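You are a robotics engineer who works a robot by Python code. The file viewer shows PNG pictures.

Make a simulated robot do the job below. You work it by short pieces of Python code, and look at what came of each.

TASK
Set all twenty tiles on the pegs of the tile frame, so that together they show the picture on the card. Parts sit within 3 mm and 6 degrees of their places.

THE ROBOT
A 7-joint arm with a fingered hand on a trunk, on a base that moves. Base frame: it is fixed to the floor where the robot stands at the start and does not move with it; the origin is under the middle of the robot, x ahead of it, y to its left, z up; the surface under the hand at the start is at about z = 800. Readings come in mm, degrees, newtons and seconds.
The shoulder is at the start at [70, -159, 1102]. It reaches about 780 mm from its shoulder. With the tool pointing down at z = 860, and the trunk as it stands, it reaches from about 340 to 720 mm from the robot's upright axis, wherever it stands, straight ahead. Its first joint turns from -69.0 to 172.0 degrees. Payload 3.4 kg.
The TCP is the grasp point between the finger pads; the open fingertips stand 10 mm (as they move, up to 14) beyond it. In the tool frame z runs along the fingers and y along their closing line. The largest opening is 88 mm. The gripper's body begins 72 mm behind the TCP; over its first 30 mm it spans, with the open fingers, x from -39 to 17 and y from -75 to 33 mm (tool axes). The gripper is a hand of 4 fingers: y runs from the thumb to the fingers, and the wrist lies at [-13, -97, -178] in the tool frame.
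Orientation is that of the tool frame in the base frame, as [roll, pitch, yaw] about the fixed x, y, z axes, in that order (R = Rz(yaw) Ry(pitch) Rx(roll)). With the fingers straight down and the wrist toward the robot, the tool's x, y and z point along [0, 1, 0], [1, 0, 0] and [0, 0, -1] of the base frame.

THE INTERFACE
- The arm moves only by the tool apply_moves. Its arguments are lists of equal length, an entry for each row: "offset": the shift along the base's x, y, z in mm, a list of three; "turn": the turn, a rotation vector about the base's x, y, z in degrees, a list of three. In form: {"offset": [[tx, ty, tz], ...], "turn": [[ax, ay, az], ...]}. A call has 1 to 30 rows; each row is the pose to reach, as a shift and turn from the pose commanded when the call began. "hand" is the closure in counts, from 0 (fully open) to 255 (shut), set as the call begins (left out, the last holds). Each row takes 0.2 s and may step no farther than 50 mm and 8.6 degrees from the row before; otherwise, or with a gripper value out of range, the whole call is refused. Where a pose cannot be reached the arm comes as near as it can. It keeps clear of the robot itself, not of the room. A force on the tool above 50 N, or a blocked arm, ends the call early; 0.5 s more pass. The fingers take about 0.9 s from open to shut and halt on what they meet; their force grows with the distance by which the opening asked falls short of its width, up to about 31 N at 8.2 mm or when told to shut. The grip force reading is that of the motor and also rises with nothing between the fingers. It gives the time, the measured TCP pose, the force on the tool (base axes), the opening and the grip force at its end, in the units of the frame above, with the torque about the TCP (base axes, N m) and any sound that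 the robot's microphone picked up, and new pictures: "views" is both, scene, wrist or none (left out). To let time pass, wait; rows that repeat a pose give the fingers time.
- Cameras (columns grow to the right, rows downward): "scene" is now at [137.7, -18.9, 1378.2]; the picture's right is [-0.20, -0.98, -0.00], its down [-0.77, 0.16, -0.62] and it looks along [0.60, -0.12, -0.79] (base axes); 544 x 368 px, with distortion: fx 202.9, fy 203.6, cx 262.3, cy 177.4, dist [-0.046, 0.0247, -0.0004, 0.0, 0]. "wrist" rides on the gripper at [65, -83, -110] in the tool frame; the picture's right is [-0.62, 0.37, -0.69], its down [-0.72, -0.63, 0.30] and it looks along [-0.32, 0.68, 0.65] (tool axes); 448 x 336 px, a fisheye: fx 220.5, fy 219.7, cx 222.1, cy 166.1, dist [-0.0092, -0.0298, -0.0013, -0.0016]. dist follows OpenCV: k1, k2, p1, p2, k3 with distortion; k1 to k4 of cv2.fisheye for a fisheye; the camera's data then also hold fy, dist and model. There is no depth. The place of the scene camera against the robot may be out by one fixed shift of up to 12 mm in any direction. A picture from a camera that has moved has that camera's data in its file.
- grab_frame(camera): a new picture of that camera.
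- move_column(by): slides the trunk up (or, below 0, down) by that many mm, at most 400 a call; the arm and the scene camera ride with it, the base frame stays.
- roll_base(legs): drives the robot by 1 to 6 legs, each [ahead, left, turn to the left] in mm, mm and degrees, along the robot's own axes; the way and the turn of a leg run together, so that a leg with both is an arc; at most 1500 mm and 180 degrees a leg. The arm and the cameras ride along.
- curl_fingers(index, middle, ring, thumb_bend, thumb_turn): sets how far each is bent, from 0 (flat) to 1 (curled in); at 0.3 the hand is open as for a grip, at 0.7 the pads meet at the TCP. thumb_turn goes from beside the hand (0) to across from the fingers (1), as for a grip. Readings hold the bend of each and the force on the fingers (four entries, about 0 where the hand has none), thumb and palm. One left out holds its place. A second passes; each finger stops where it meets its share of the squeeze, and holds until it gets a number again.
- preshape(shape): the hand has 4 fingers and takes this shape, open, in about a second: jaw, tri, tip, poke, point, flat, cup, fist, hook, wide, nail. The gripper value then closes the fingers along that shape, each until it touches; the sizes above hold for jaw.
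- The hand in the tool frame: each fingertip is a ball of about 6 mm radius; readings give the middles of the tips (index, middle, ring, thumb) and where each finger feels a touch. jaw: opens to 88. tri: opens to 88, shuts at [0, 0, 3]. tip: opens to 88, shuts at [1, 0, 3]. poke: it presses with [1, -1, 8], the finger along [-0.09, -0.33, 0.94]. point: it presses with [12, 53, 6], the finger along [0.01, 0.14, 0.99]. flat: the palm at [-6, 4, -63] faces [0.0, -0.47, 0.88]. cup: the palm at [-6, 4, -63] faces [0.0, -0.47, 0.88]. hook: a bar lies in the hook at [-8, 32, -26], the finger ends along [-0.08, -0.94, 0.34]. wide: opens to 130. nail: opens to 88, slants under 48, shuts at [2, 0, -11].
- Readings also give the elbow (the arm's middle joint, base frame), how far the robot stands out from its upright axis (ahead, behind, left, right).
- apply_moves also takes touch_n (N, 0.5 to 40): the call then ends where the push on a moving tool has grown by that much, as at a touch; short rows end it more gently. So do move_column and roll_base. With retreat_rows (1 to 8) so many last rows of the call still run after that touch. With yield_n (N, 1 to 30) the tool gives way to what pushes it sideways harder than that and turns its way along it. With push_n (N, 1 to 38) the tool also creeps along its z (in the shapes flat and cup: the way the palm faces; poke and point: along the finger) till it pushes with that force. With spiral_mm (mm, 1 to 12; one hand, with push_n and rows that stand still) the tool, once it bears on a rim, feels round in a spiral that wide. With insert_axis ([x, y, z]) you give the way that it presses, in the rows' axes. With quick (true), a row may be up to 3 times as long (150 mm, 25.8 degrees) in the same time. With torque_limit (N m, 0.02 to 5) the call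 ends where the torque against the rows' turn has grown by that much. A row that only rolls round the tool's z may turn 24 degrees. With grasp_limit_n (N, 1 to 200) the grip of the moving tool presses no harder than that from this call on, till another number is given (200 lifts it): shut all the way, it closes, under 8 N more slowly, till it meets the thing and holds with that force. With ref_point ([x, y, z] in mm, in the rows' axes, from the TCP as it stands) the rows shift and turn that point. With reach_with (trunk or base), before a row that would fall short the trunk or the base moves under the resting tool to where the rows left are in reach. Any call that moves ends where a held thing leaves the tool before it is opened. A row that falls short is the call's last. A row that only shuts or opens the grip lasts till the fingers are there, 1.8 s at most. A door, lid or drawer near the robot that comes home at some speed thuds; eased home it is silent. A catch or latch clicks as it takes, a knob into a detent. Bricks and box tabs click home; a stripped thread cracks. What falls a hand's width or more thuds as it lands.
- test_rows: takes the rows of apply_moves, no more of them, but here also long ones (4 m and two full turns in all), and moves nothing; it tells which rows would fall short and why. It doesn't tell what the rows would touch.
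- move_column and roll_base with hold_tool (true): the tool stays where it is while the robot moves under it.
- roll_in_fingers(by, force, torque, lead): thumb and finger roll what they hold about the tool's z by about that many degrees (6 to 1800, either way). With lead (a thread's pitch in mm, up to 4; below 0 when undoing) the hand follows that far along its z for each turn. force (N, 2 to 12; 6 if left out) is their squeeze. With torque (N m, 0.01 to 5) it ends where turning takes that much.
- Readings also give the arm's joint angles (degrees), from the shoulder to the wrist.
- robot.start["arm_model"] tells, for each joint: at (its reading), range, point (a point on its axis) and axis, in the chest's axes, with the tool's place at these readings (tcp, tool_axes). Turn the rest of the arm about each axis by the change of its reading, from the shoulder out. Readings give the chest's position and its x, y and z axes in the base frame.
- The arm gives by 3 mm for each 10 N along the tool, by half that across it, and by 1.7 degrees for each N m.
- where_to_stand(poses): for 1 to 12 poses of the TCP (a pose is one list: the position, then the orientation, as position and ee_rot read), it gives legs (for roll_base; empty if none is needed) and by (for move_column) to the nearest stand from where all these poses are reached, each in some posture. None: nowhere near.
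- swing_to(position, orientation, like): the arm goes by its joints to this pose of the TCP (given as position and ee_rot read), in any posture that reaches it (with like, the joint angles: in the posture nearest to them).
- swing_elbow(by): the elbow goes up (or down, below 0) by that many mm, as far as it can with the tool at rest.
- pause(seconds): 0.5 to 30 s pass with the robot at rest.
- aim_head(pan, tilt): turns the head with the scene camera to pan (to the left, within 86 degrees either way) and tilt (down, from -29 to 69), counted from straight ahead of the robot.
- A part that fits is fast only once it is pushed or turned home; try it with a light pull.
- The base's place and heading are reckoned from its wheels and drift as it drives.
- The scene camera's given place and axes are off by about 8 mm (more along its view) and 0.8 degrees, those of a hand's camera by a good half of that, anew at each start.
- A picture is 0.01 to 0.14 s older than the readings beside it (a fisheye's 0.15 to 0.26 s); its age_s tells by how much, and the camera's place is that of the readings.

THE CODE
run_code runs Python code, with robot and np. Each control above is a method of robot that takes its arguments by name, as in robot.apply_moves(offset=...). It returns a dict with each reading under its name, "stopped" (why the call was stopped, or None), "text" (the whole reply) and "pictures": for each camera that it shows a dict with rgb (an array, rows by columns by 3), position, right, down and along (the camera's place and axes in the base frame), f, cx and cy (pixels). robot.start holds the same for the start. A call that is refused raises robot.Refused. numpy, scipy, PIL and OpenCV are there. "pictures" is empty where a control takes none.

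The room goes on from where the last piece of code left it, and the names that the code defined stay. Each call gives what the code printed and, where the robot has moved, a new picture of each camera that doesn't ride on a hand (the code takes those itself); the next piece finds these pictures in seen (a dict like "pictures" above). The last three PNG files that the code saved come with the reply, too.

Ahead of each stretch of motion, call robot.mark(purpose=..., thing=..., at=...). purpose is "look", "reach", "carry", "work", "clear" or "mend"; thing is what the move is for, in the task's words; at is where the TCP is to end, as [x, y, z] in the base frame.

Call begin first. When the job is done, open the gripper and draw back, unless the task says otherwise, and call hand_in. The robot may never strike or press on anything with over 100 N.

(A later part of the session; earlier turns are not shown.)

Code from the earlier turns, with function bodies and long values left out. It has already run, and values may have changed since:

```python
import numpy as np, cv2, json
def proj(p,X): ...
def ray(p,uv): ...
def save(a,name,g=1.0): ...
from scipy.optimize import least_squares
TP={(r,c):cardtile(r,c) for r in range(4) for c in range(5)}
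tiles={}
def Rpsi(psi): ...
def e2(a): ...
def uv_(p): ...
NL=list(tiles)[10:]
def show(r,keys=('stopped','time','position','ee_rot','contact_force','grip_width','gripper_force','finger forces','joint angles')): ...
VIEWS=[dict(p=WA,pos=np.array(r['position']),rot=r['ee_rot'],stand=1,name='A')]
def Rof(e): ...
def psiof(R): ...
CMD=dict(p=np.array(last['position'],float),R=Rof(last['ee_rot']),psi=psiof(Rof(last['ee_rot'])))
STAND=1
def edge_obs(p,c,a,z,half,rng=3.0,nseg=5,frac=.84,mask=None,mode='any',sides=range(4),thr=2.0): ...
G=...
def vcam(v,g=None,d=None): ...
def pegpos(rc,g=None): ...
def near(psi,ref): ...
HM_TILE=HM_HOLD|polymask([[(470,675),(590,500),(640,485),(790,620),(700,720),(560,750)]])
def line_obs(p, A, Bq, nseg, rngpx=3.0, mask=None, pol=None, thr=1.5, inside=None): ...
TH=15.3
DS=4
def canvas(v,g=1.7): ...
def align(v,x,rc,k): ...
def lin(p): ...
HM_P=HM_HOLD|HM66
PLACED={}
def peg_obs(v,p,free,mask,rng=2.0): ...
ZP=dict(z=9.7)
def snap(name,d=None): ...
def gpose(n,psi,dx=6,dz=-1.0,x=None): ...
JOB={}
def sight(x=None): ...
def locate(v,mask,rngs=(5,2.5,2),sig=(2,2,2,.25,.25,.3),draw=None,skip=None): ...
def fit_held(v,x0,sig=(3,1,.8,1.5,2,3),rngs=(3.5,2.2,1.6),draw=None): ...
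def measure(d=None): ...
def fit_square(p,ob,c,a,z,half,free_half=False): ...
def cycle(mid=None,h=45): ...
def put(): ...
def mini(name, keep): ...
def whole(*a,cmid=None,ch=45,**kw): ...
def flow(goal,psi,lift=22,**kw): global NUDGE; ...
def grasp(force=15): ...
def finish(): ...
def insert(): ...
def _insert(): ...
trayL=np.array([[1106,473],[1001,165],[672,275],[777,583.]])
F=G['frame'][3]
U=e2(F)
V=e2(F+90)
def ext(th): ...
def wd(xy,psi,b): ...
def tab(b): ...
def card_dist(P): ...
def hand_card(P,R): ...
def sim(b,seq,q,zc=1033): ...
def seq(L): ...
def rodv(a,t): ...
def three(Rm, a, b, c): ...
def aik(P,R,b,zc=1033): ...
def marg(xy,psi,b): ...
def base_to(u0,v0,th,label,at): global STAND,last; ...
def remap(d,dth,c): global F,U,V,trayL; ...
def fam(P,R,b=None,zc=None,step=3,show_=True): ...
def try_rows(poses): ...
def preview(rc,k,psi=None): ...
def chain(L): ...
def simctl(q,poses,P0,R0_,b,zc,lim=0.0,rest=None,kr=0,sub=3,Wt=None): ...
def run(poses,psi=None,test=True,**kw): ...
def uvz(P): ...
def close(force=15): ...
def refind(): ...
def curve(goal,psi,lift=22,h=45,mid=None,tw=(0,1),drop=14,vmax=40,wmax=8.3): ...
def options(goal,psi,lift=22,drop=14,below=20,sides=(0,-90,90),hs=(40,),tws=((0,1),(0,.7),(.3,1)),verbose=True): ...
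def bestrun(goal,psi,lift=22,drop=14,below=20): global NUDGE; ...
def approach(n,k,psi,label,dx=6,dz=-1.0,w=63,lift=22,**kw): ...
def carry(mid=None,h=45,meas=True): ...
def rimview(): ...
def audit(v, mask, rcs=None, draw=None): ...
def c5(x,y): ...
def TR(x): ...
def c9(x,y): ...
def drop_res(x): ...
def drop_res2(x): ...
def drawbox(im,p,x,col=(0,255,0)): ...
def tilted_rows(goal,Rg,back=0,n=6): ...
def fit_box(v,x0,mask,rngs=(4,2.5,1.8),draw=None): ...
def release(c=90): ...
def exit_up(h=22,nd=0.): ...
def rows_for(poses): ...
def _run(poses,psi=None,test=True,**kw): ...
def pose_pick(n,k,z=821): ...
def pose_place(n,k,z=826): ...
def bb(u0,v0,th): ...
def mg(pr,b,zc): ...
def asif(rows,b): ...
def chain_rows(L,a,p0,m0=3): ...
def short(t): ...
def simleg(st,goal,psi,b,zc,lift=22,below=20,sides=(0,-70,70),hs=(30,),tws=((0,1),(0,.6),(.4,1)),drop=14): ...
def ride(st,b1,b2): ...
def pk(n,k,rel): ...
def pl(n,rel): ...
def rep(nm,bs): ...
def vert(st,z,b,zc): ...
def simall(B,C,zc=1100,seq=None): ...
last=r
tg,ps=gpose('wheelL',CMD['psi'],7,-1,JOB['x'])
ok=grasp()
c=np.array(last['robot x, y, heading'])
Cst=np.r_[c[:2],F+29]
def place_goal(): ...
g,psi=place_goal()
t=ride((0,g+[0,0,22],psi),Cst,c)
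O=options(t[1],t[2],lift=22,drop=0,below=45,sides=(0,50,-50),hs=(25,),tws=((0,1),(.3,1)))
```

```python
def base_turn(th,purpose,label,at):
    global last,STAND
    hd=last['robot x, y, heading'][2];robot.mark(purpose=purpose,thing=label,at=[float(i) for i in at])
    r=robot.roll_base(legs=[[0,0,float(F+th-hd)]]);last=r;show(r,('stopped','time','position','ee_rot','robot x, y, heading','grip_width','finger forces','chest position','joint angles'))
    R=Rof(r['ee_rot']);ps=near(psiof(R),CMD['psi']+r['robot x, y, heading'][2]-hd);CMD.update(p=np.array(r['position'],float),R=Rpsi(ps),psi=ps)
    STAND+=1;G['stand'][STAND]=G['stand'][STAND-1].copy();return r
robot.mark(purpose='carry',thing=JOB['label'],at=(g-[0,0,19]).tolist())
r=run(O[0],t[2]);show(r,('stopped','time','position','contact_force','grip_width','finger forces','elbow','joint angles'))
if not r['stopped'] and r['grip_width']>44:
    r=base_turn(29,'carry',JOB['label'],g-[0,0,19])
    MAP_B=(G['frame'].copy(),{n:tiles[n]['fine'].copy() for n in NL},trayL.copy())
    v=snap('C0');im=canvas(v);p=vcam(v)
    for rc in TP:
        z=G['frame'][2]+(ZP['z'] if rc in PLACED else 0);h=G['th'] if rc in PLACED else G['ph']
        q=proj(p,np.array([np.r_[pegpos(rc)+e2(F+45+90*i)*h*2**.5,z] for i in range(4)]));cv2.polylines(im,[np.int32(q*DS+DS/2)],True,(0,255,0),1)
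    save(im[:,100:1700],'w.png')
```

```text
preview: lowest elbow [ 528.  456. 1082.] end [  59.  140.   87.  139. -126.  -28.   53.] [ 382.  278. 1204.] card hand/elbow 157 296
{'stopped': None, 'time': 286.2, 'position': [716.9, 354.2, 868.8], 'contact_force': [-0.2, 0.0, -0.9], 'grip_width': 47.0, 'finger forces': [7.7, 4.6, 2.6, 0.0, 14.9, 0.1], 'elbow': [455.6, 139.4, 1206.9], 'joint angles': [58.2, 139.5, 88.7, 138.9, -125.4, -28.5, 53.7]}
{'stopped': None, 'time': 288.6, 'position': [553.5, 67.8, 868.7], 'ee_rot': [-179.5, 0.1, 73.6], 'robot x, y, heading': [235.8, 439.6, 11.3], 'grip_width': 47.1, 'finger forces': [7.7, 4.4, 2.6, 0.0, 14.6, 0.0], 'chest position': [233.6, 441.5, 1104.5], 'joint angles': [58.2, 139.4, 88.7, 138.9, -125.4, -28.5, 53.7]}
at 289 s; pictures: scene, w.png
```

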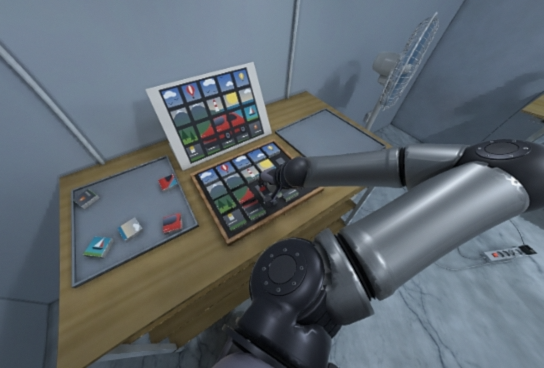

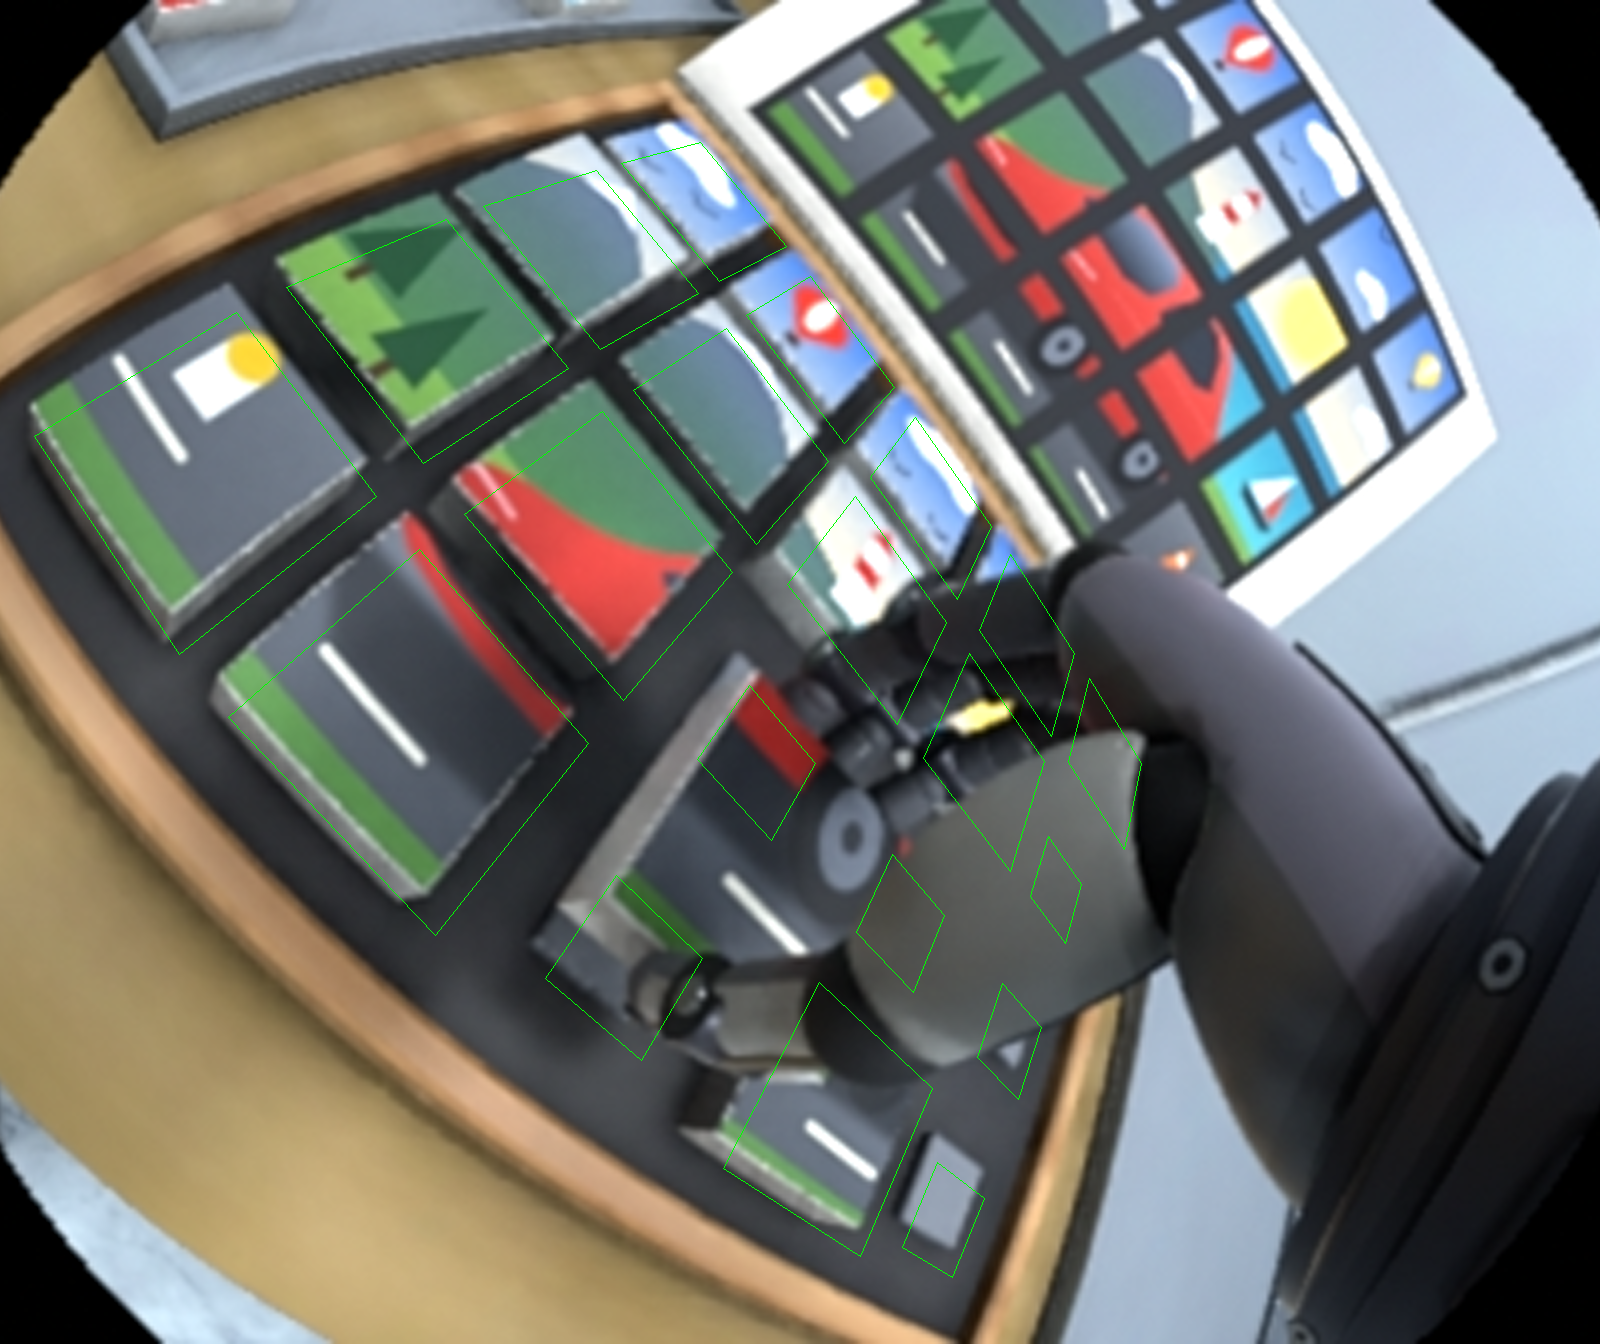

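```python
import io,contextlib
def overlay(v,name='w.png'):
    im=canvas(v);p=vcam(v)
    for rc in TP:
        z=G['frame'][2]+(ZP['z'] if rc in PLACED else 0);h=G['th'] if rc in PLACED else G['ph']
        C=np.array([np.r_[pegpos(rc)+e2(F+45+90*i)*h*2**.5,z] for i in range(5)])
        q=proj(p,np.vstack([np.linspace(C[i],C[i+1],4) for i in range(4)]));cv2.polylines(im,[np.int32(q*DS+DS/2)],True,(0,255,0),1)
    save(im[:,100:1700],name)
def refind(starts,mask=None):
    v=snap('refind');best=[];mask=HM_TILE if mask is None else mask
    for dx,dy in starts:
        v['d']=np.array([dx,dy,0,0,0,0.]);s=io.StringIO()
        with contextlib.redirect_stdout(s): d,sd=locate(v,mask,rngs=(5,3,2),sig=(12,12,1.5,.25,.25,1.5),skip=JOB['rc'])
        p=vcam(v);sc=sum(min(o[2],15) for rc in PLACED for o in edge_obs(lin(p),pegpos(rc),F,G['frame'][2]+ZP['z'],G['th'],1.2,nseg=4,mask=mask,thr=2.5))
        best.append((sc,d.copy(),s.getvalue()))
    best.sort(key=lambda b:-b[0]);print([(round(s),d[[0,1,2,5]].round(1).tolist()) for s,d,_ in best],best[0][2]);return v,best[0][1]
v,d=refind([(x,y) for x in(-8,-3,2) for y in(-12,-7,-2)]);v['d']=d;overlay(v)
s=seen['scene'];rr=ray(s,np.array([[508,255]],float))[0];P=s['position']+rr*(0-s['position'][2])/rr[2];print('thing on floor',P.round(0),uv_(P).round(0))
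```

```text
[(2283, [-6.5, -5.5, -0.6, -1.1]), (2280, [-6.6, -5.5, -0.6, -1.1]), (2277, [-6.7, -5.4, -0.6, -1.1]), (2276, [-6.6, -5.4, -0.6, -1.1]), (2276, [-6.6, -5.5, -0.6, -1.1]), (2271, [-6.6, -5.5, -0.6, -1.1]), (1919, [5.6, -9.6, -0.7, -1.0]), (1875, [8.3, -10.4, -0.9, -1.0]), (1544, [0.5, -7.2, -1.1, 2.2])] locate d [-6.53 -5.46 -0.58  0.1   0.11 -1.07] sd [0.2  0.32 0.2 ] peg/rim/tile [(9, 0.21), (40, 0.36), (155, 0.27)]

thing on floor [ -647. -1040.     0.] [ -270. -1195.]
at 289 s; pictures: w.png
```

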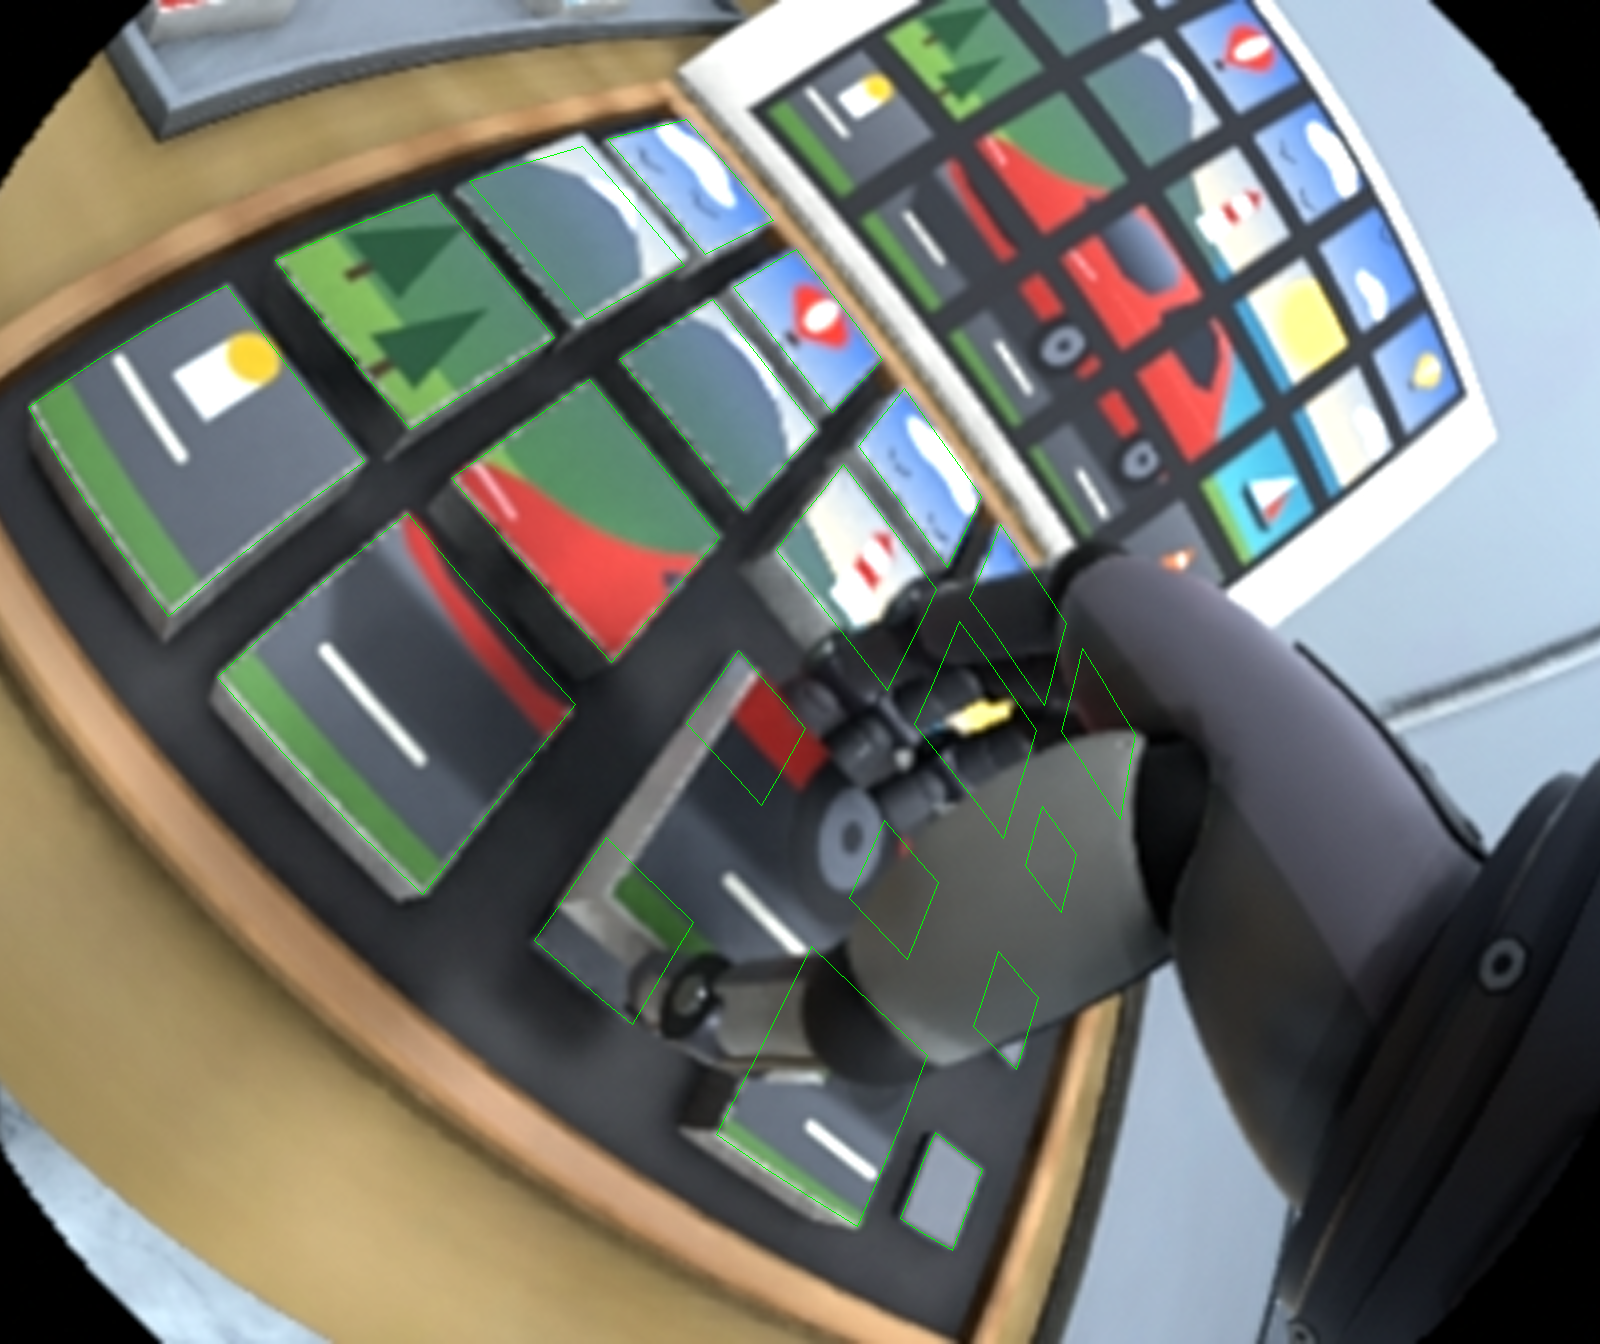

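```python
remap(-d[:2],-d[5],v['tp'][0][:2]+d[:2]);print(G['frame'].round(2))
v=snap('C1');locate(v,HM_TILE,skip=JOB['rc']);p=vcam(v)
im=cv2.resize(np.clip(v['p']['rgb']*1.7,0,255).astype(np.uint8),None,fx=DS,fy=DS,interpolation=cv2.INTER_CUBIC)
save(cv2.resize(im[60:500,480:1000],None,fx=2.4,fy=2.4,interpolation=cv2.INTER_CUBIC),'a.png')
ve=[w for w in VIEWS if w['name']=='exit'];print(len(ve))
save(canvas(ve[0])[850:1344,250:950],'b.png')
vp=[w for w in VIEWS if w['name']=='cloudY_p'][-2];save(canvas(vp)[850:1344,250:950],'c.png')
```

```text
[640.89  28.52 816.49 -18.1 ]
locate d [-0.07  0.   -0.6   0.06 -0.01 -0.02] sd [0.2  0.31 0.2 ] peg/rim/tile [(9, 0.15), (40, 0.34), (157, 0.24)]
3
at 289 s; pictures: a.png, b.png, c.png
```

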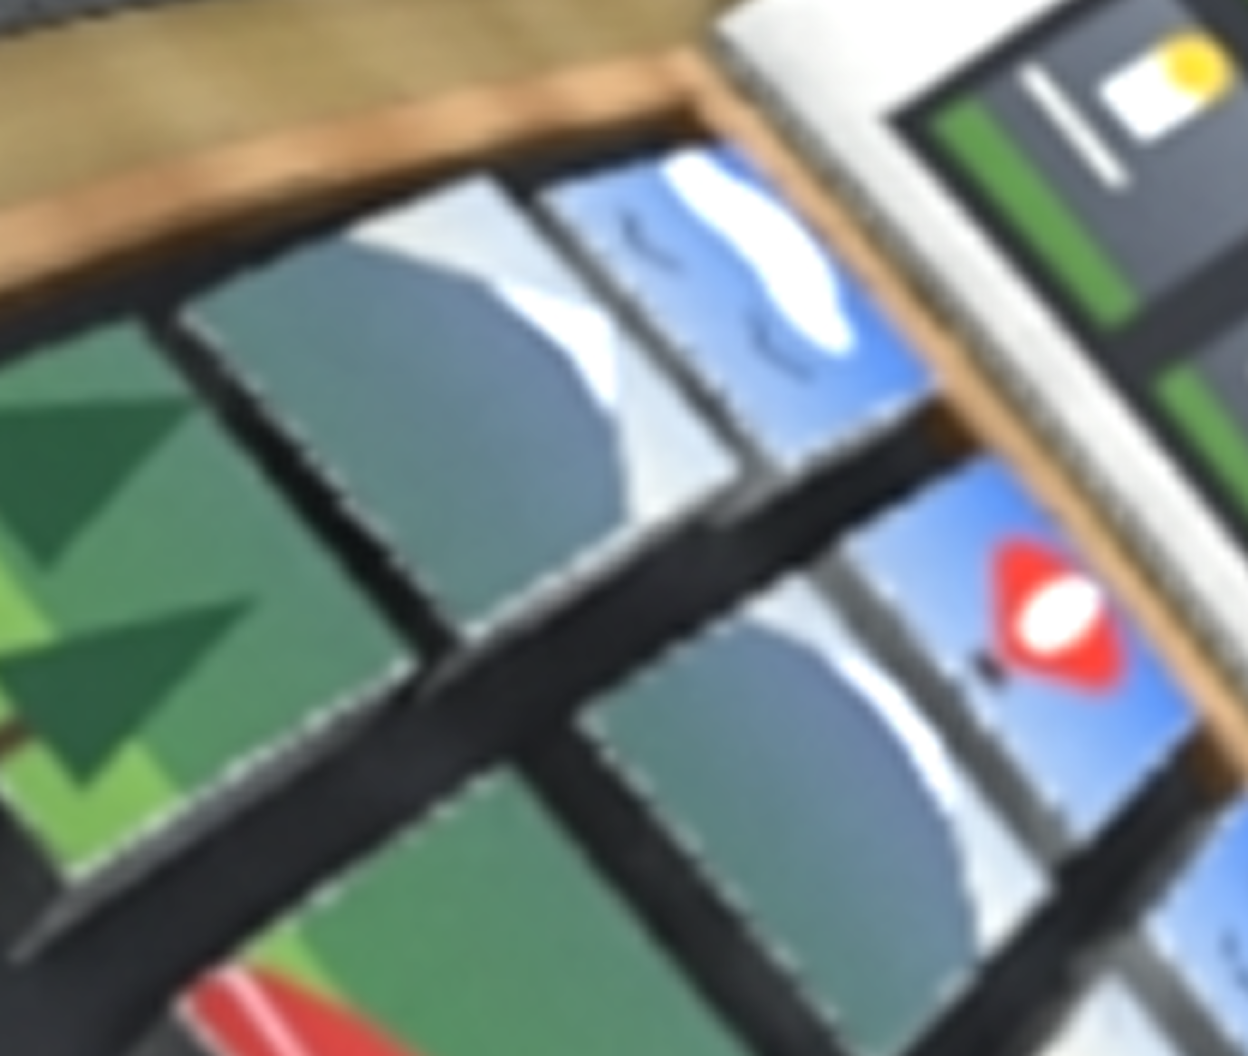

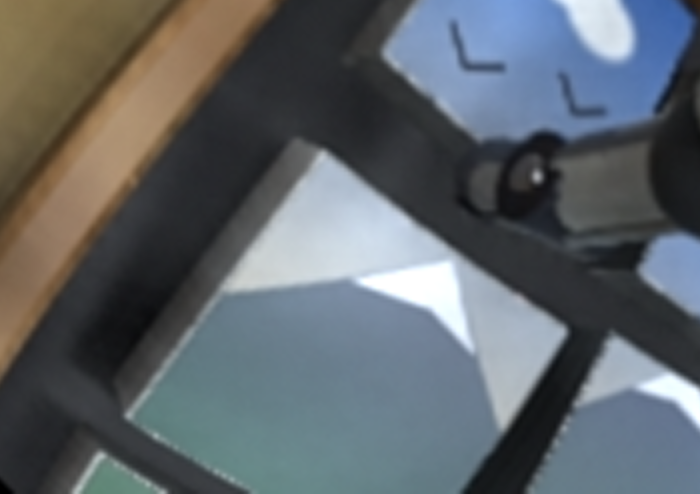

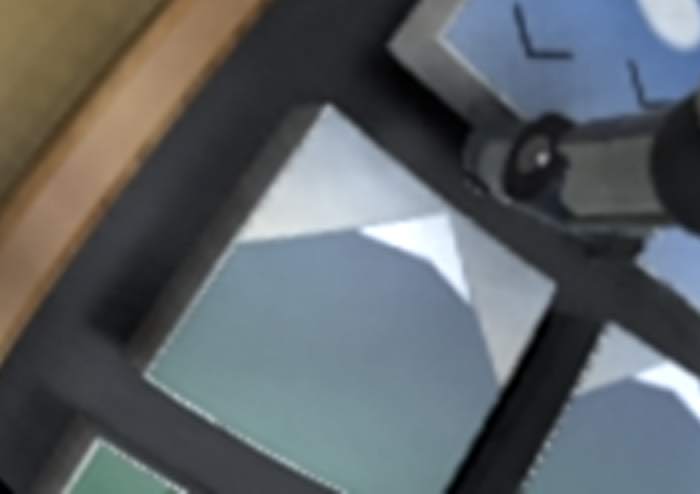

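```python
def fit_top(views,x0,mask,rngs=(6,3,2),sig=(6,6,4,4,6,4)):
    # top face of a tile from several views; x in table axes [u,v,z,yaw,tiltx,tilty]; each view with its own map (U,V,F)
    x=np.array(x0,float);h=G['th'];E=[([h,-h,0],[h,h,0]),([h,h,0],[-h,h,0]),([-h,h,0],[-h,-h,0]),([-h,-h,0],[h,-h,0])]
    def W(x,fr,X):
        a=fr[3];c=np.r_[fr[:2]+e2(a)*x[0]+e2(a+90)*x[1],x[2]];return c+X@TR(np.r_[0,0,0,a+x[3],x[4],x[5]]).T
    for rg in rngs:
        O=[]
        for vi,(v,fr,mk) in enumerate(views):
            p=lin(vcam(v));Oi=[]
            for a,b in E:
                a,b=np.array(a,float),np.array(b,float);a,b=a+(b-a)*.06,b-(b-a)*.06
                for t,uv,nn,gm in line_obs(p,W(x,fr,a),W(x,fr,b),8,rg,mk,thr=3): Oi.append((a+(b-a)*t,uv,nn))
            O.append((p,fr,*[np.array([o[i] for o in Oi]) for i in range(3)]))
        px=lambda x:np.concatenate([((proj(p,W(x,fr,X))-UV)*N).sum(1) for p,fr,X,UV,N in O])
        def res(x):
            e=px(x)/.35;return np.r_[np.sign(e)*np.sqrt(np.log1p(e*e/2)*2),(x-x0)/sig]
        x=least_squares(res,x).x
    return x,[len(o[2]) for o in O],np.median(np.abs(px(x))),O
def fuv(rc): d_=pegpos(rc)-G['frame'][:2];return np.array([d_@U,d_@V])
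zt=G['frame'][2]+ZP['z'];print(zt)
x0=np.r_[fuv((1,0))+[-5,0],zt+3,0,6,0]
for tx in(6,-6):
    x0[4]=tx;x,n_,e_,O_=fit_top([(v,G['frame'],HM_TILE),(ve[0],MAP_B[0],HM_P)],x0,None);print((x-np.r_[fuv((1,0)),zt,0,0,0]).round(1),n_,e_)
Rm=TR(np.r_[0,0,0,x[3:]]);print('far edge dz',(Rm@[0,26.8,0])[2].round(1))
for rc in[(2,0),(1,1),(0,0)]:
    x1,n_,e_,_=fit_top([(v,G['frame'],HM_TILE),(ve[0],MAP_B[0],HM_P)],np.r_[fuv(rc),zt,0,0,0],None,rngs=(3,2));print(rc,(x1-np.r_[fuv(rc),zt,0,0,0]).round(1),n_,e_)
```

```text
826.1918305886029
[-5.9 -0.   3.6  1.1 -8.7 -0. ] [32, 20] 0.10059852248926927
[-5.9 -0.   3.6  1.1 -8.7 -0. ] [32, 20] 0.10393465441139309
far edge dz 4.1
Traceback (most recent call last):
  File "code117", line 17, in fit_top
    x=least_squares(res,x).x
      ~~~~~~~~~~~~~^^^^^^^
  File "code117", line 16, in res
    e=px(x)/.35;return np.r_[np.sign(e)*np.sqrt(np.log1p(e*e/2)*2),(x-x0)/sig]
      ~~^^^
  File "code117", line 14, in <lambda>
    px=lambda x:np.concatenate([((proj(p,W(x,fr,X))-UV)*N).sum(1) for p,fr,X,UV,N in O])
                                         ~^^^^^^^^
  File "code117", line 5, in W
    a=fr[3];c=np.r_[fr[:2]+e2(a)*x[0]+e2(a+90)*x[1],x[2]];return c+X@TR(np.r_[0,0,0,a+x[3],x[4],x[5]]).T
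                                                                   ~^~~~~~~~~~~~~~~~~~~~~~~~~~~~~~~~~~~~
ValueError: matmul: Input operand 1 has a mismatch in its core dimension 0, with gufunc signature (n?,k),(k,m?)->(n?,m?) (size 3 is different from 0)
at 289 s; pictures: none, as the robot has not moved
```

```python
xB=x-np.r_[fuv((1,0)),zt,0,0,0];PLACED.pop((1,0));TP_all=dict(TP)
_peg_obs=peg_obs
def peg_obs(v,p,rcs,*a,**k): return _peg_obs(v,p,[rc for rc in rcs if rc not in HIDE],*a,**k)
HIDE={(1,0)}
h=fit_held(v,JOB['held'],sig=(2,1,.7,1.2,1.8,2));print(h[0].round(2));JOB['held']=h[0]
gg,gp=align(v,h[0],JOB['rc'],0);a=CMD['p'].copy();p0=CMD['psi'];gp=near(gp,p0);gg=gg+[0,0,14]
robot.mark(purpose='carry',thing=JOB['label'],at=(gg-[0,0,19]).tolist())
rows=[(np.r_[a[:2]+(gg-a)[:2]*e,a[2]+(gg-a)[2]*f],Rpsi(p0+(gp-p0)*e)) for e,f in((.45,.25),(.9,.7),(1,1))]
r=run(rows,gp);show(r);ok=measure();print(ok)
```

```text
[-9.65 -0.34  0.1   0.13  0.62  1.74]
tile bottom off peg (tool x,y): [1.78 5.96] above peg 36.48 dpsi 0.1 tilt [0.6 0.6]
{'stopped': None, 'time': 289.6, 'position': [546.6, 68.9, 847.2], 'ee_rot': [-179.5, 0.1, 73.6], 'contact_force': [0.1, -0.2, 0.7], 'grip_width': 47.1, 'gripper_force': 14.9, 'finger forces': [7.7, 4.4, 2.6, 0.1, 14.5, 0.1], 'joint angles': [62.5, 138.0, 81.6, 138.3, -132.8, -28.8, 56.2]}
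locate d [ 1.58 -0.07  0.36  0.12  0.09  0.04] sd [0.19 0.29 0.18] peg/rim/tile [(11, 0.35), (40, 0.29), (147, 0.22)]
held [-9.62 -0.27  0.1   0.02  0.25  1.75] {'top+x': (7, -0.07), 'top-y': (2, 0.0), 'top+y': (6, 0.02), 'bot+x': (6, 0.09), 'bot-y': (2, 0.03), 'vert+y': (1, 0.31)} 0.17
tile bottom off peg (tool x,y): [1.24 0.82] above peg 15.25 dpsi 0.01 tilt [0.6 0.3]
True
at 290 s; pictures: scene, w.png
```

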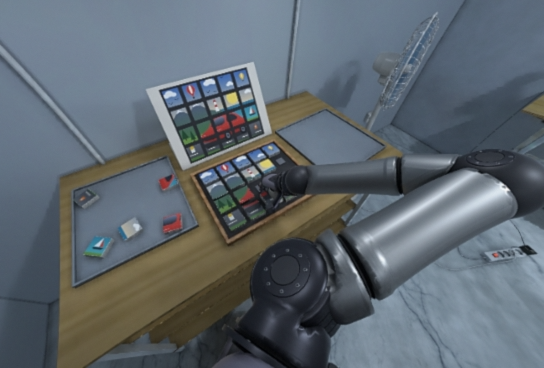

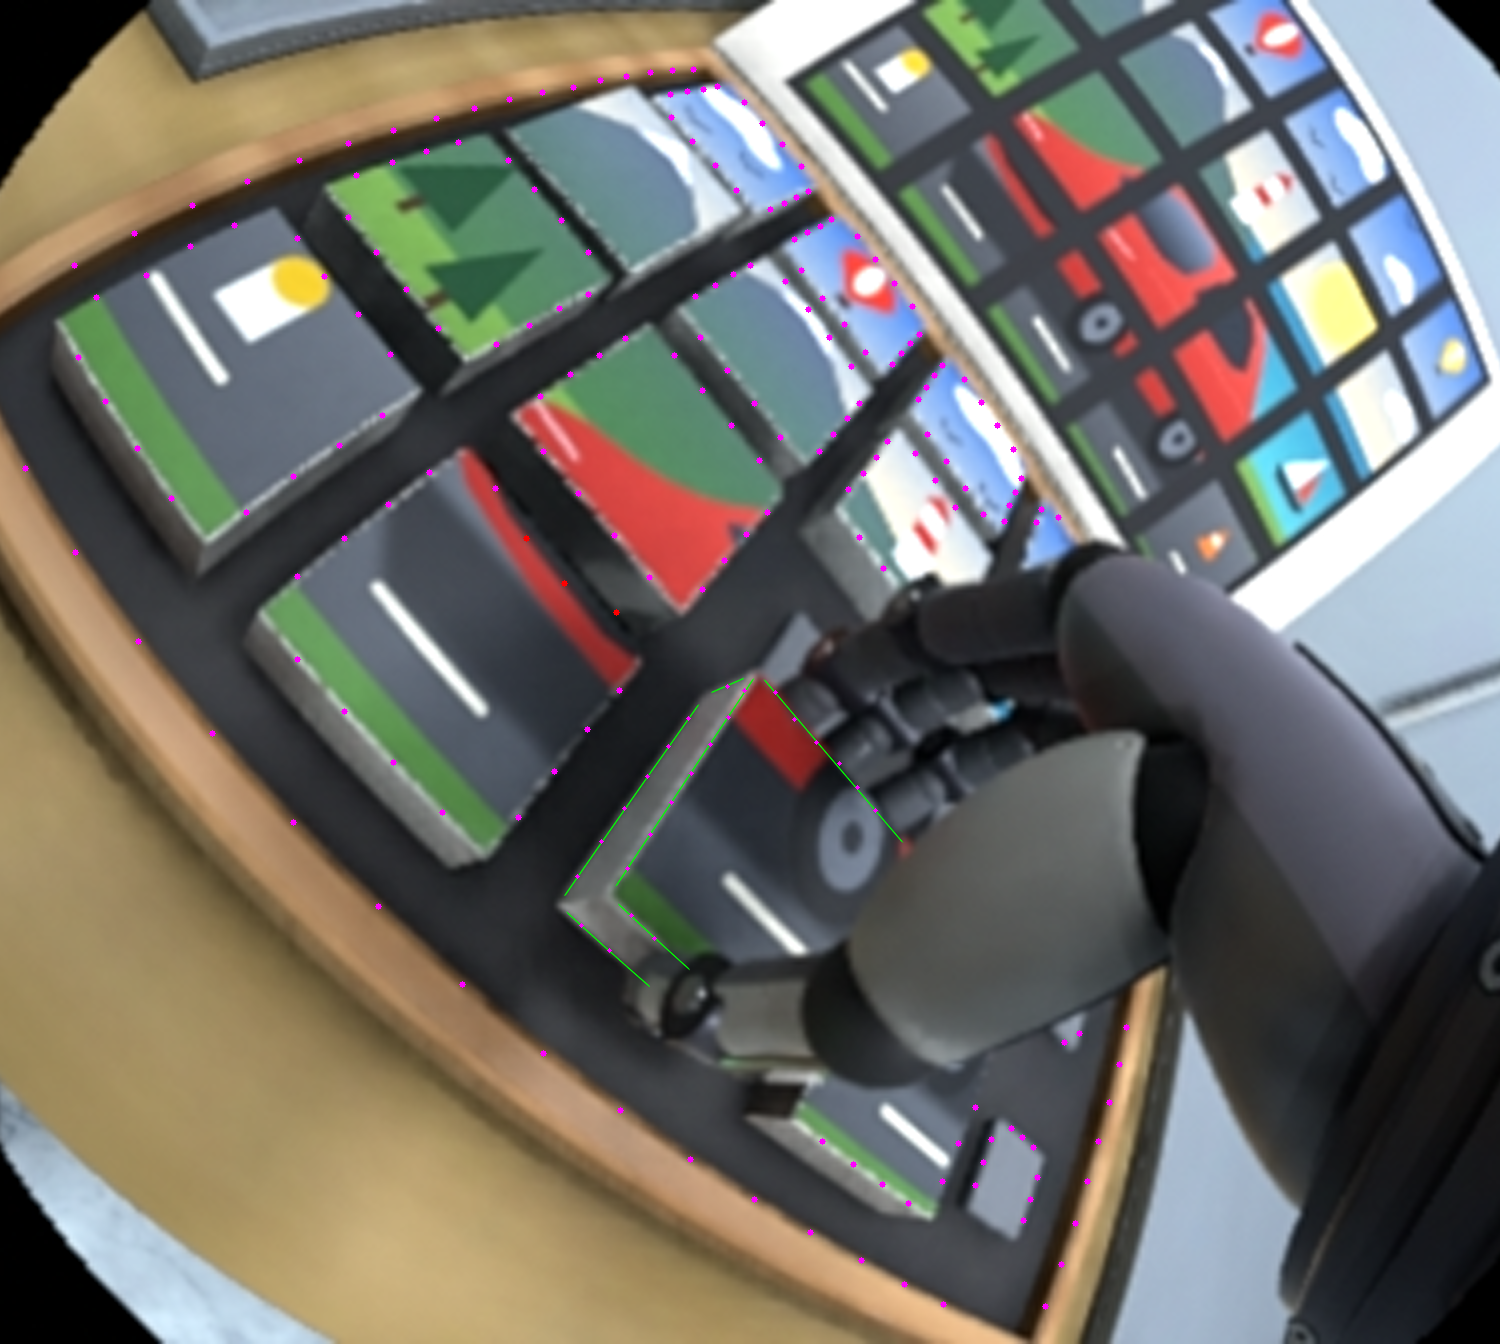

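```python
ok=insert();print(ok)
if ok: print(release(c=84))
```

```text
seat stopped in row 10 [-0.3, -0.2, 1.4] [548.1, 67.9, 828.3] aim [546.1  66.8 831. ] None
locate d [ 0.43  0.73 -1.41  0.04 -0.21  0.01] sd [0.2  0.29 0.18] peg/rim/tile [(10, 0.18), (36, 0.35), (146, 0.29)]
held [-9.68 -0.47  0.28 -0.23 -0.49  1.95] {'top+x': (7, 0.0), 'top-y': (2, -0.12), 'top+y': (6, 0.06), 'bot+x': (6, 0.05), 'bot-y': (2, 0.14), 'vert+y': (1, 0.84)} 0.23
tile bottom off peg (tool x,y): [-0.2   0.81] above peg -5.59 dpsi 0.14 tilt [ 0.2 -0.5]
True
release: neighbour fingers/thumb False False y -0.0 shift 0 59.9 [0.0, 0.0, 0.1, 0.0, 0.1, 0.0] [0.0, 0.8, -0.2] [[5.5, 35.3, 2.1], [-10.1, 35.8, 4.0], [-23.0, 35.9, 0.3], [-0.5, -36.7, 2.8]] None
True
at 293 s; pictures: scene, w.png
```

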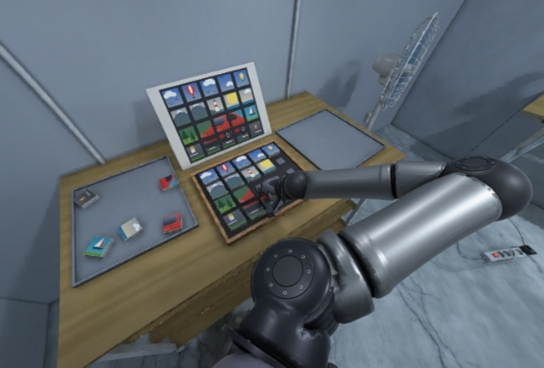

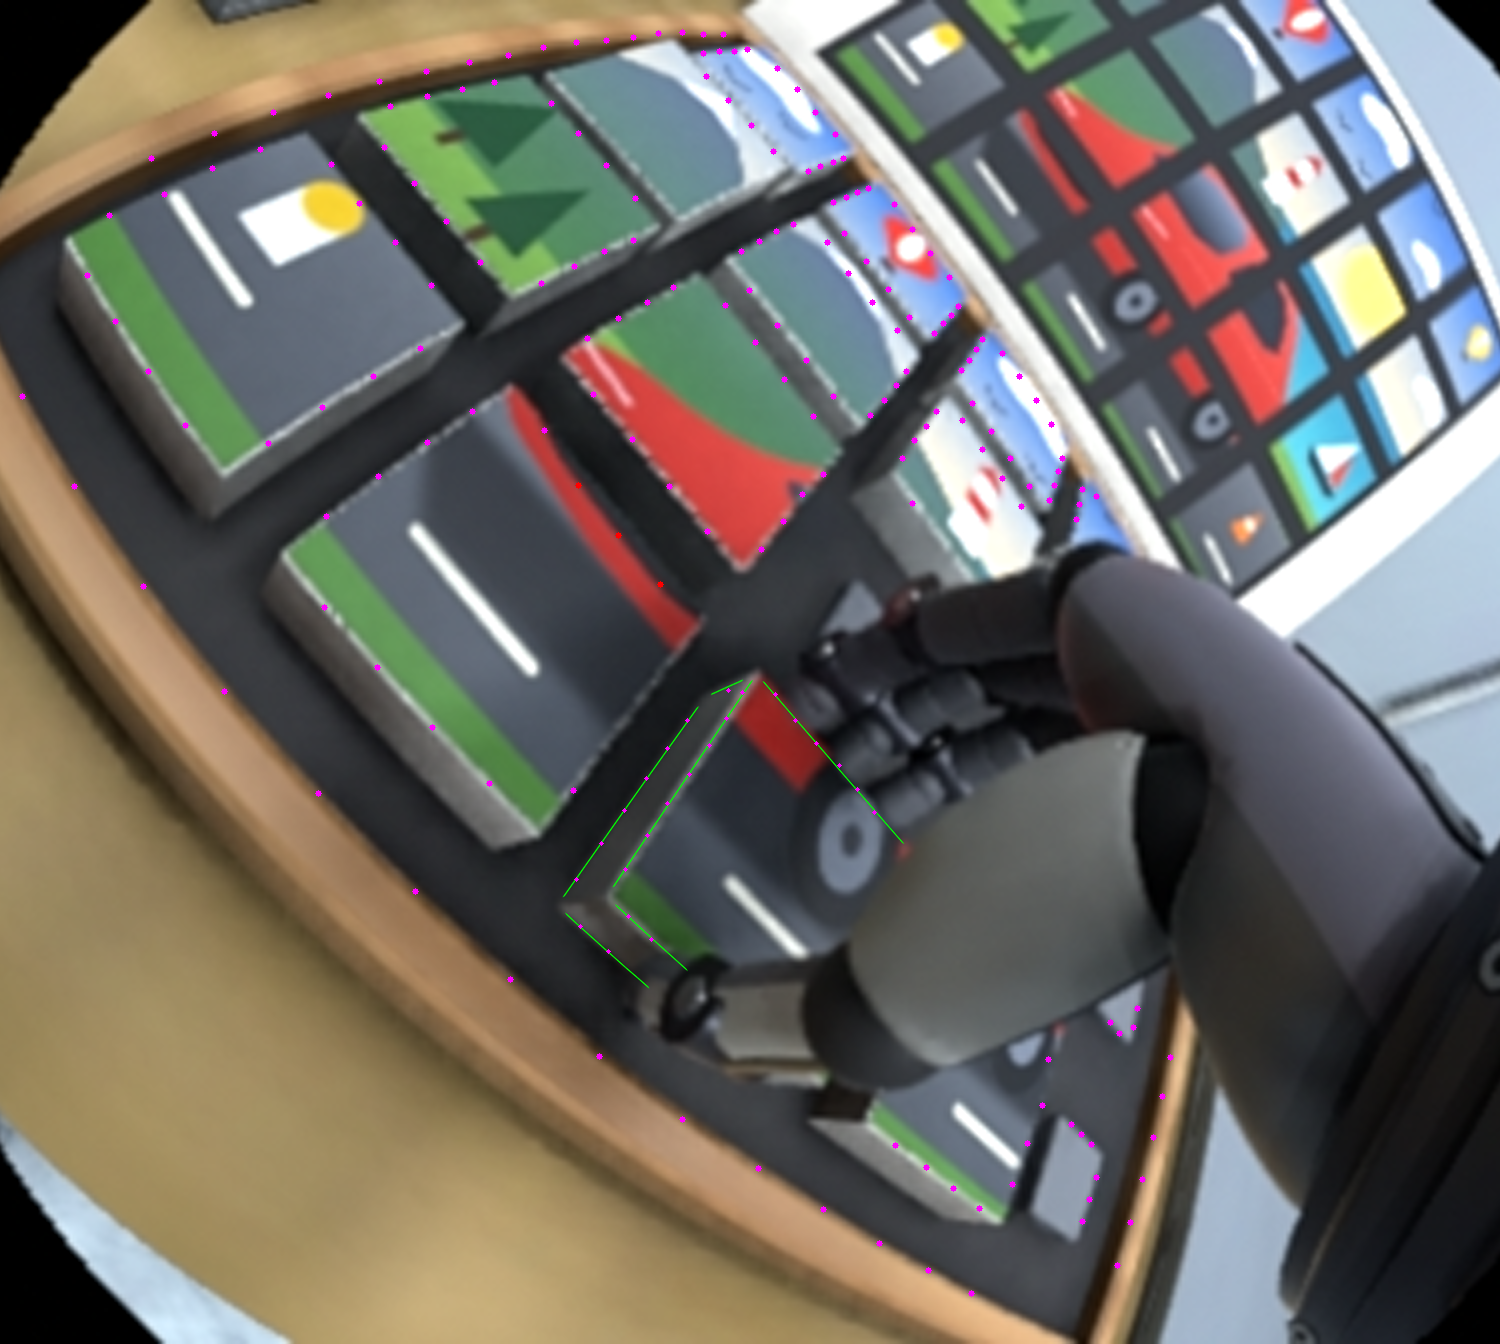

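```python
a=CMD['p'].copy();r=run([(a+[0,0,z],CMD['R']) for z in(5,16,26)],test=False);show(r,('stopped','position','finger forces','contact_force'))
cB=pegpos((1,0))+U*xB[0]+V*xB[1];gB=np.r_[cB+V*2-U*12,849.]
robot.mark(purpose='mend',thing='left mountain tile',at=[*gB[:2],839.])
O=options(gB,F,lift=0,drop=8,below=14,sides=(0,),hs=(18,),tws=((0,1),))
r=run(O[0],F,hand=230);show(r,('stopped','time','position','fingertips','contact_force','elbow','joint angles'))
v=snap('mB');overlay(v)
if not r['stopped']:
    r=run([(gB+[0,0,z],CMD['R']) for z in(-3,-6,-8.5,-10.5,-12.5,-14.5)],touch_n=2.5,test=False);show(r,('stopped','time','position','fingertips','finger forces','touch','contact_force'))
```

```text
{'stopped': None, 'position': [547.0, 67.7, 851.7], 'finger forces': [0.1, 0.0, 0.0, 0.0, 0.1, 0.1], 'contact_force': [0.3, 0.5, 0.4]}
0 18 (0, 1) 8 margin 10.0 elbow 1114.0 card 120 [  66.  100.   93.  126. -138.  -55.   76.] every row is in reach
preview: lowest elbow [ 340.  133. 1116.] end [  67.  101.   94.  127. -135.  -57.   74.] [ 340.  133. 1116.] card hand/elbow 124 480
{'stopped': None, 'time': 296.3, 'position': [696.8, 155.9, 846.6], 'fingertips': [[5.2, 9.3, 3.2], [-10.0, 11.0, 2.4], [-23.4, 11.6, -0.5], [0.1, -10.5, 1.8]], 'contact_force': [0.4, -0.4, 0.0], 'elbow': [368.6, 21.1, 1115.8], 'joint angles': [66.1, 100.8, 96.0, 127.1, -133.5, -57.6, 72.7]}
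{'stopped': "stopped in row 5: the force on the tool changed by as much as was asked; the commanded pose now lies on the row's line, as far along as the tool got", 'time': 297.7, 'position': [697.7, 156.1, 840.5], 'fingertips': [[5.2, 9.3, 3.2], [-10.0, 11.0, 2.4], [-23.4, 11.6, -0.5], [0.1, -10.5, 1.8]], 'finger forces': [0.0, 0.0, 0.1, 0.0, 0.1, 0.1], 'touch': None, 'contact_force': [0.0, 0.4, 0.2]}
at 298 s; pictures: scene, w.png
```

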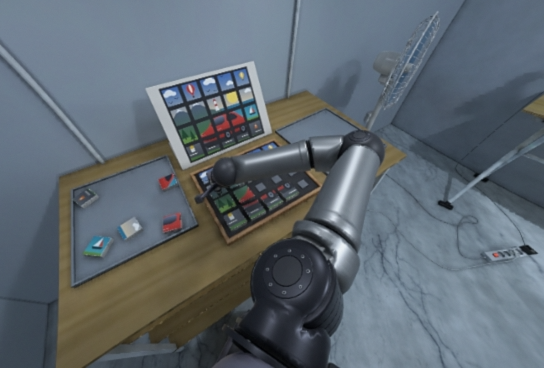

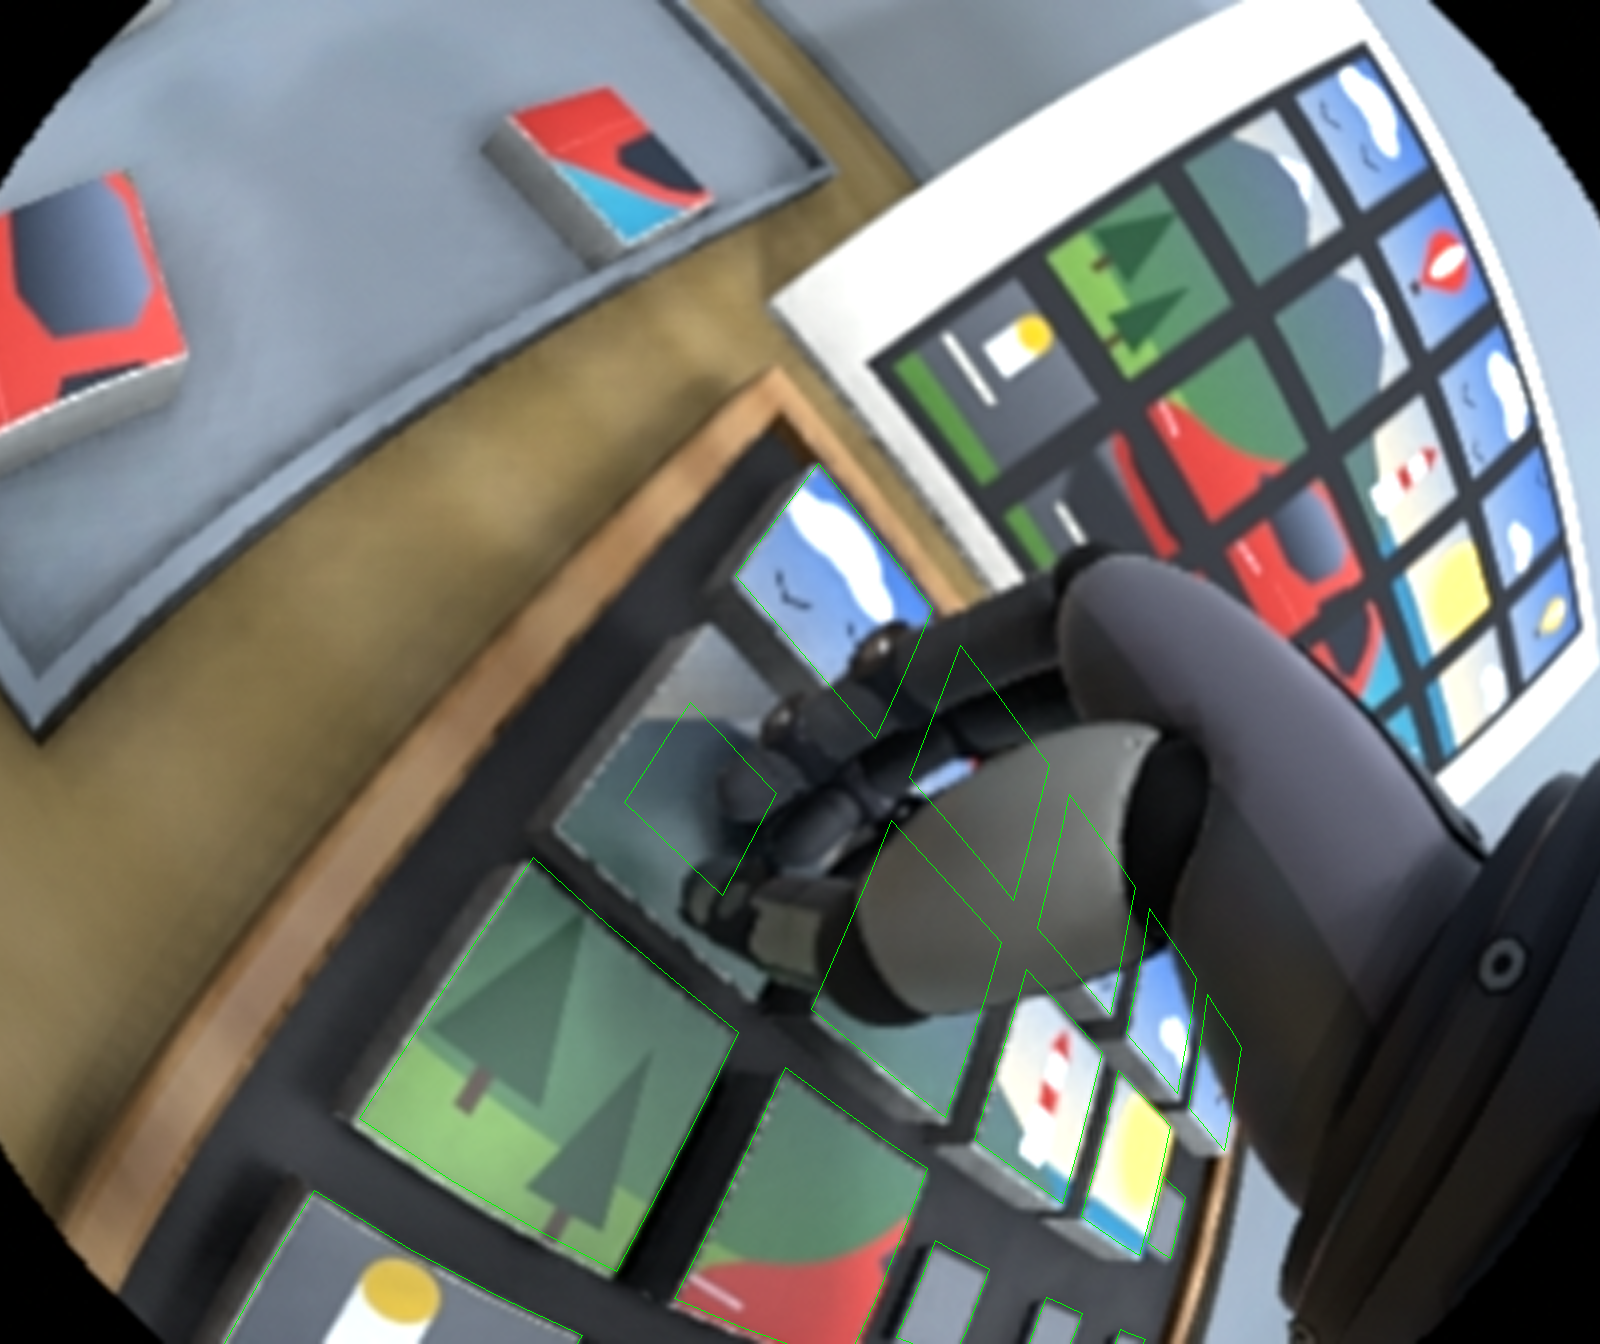

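```python
a=CMD['p'].copy();rows=[(a+np.r_[U*s_,0],CMD['R']) for s_ in(0,0,1.5,3,4.5,6,7.5)]
r=run(rows,push_n=3,test=False);show(r,('stopped','time','position','fingertips','finger forces','touch','contact_force','sound'))
v=snap('mB2');locate(v,HM_TILE);im=canvas(v);p=vcam(v)
drawbox(im,p,np.r_[pegpos((1,0)),zt,F,0,0]);save(im[500:1200,400:1200],'w.png')
```

```text
{'stopped': None, 'time': 299.7, 'position': [705.1, 152.9, 838.9], 'fingertips': [[5.4, 11.6, 3.6], [-9.5, 10.4, 3.0], [-23.4, 11.6, -0.5], [0.1, -10.5, 1.8]], 'finger forces': [0.0, 0.0, 0.0, 0.0, 0.1, 0.0], 'touch': None, 'contact_force': [-0.1, -0.6, 0.2], 'sound': None}
locate d [-0.52 -0.49 -1.48  0.05 -0.03  0.21] sd [0.29 0.27 0.41] peg/rim/tile [(11, 0.09), (19, 0.5), (74, 0.18)]
at 300 s; pictures: scene, w.png
```

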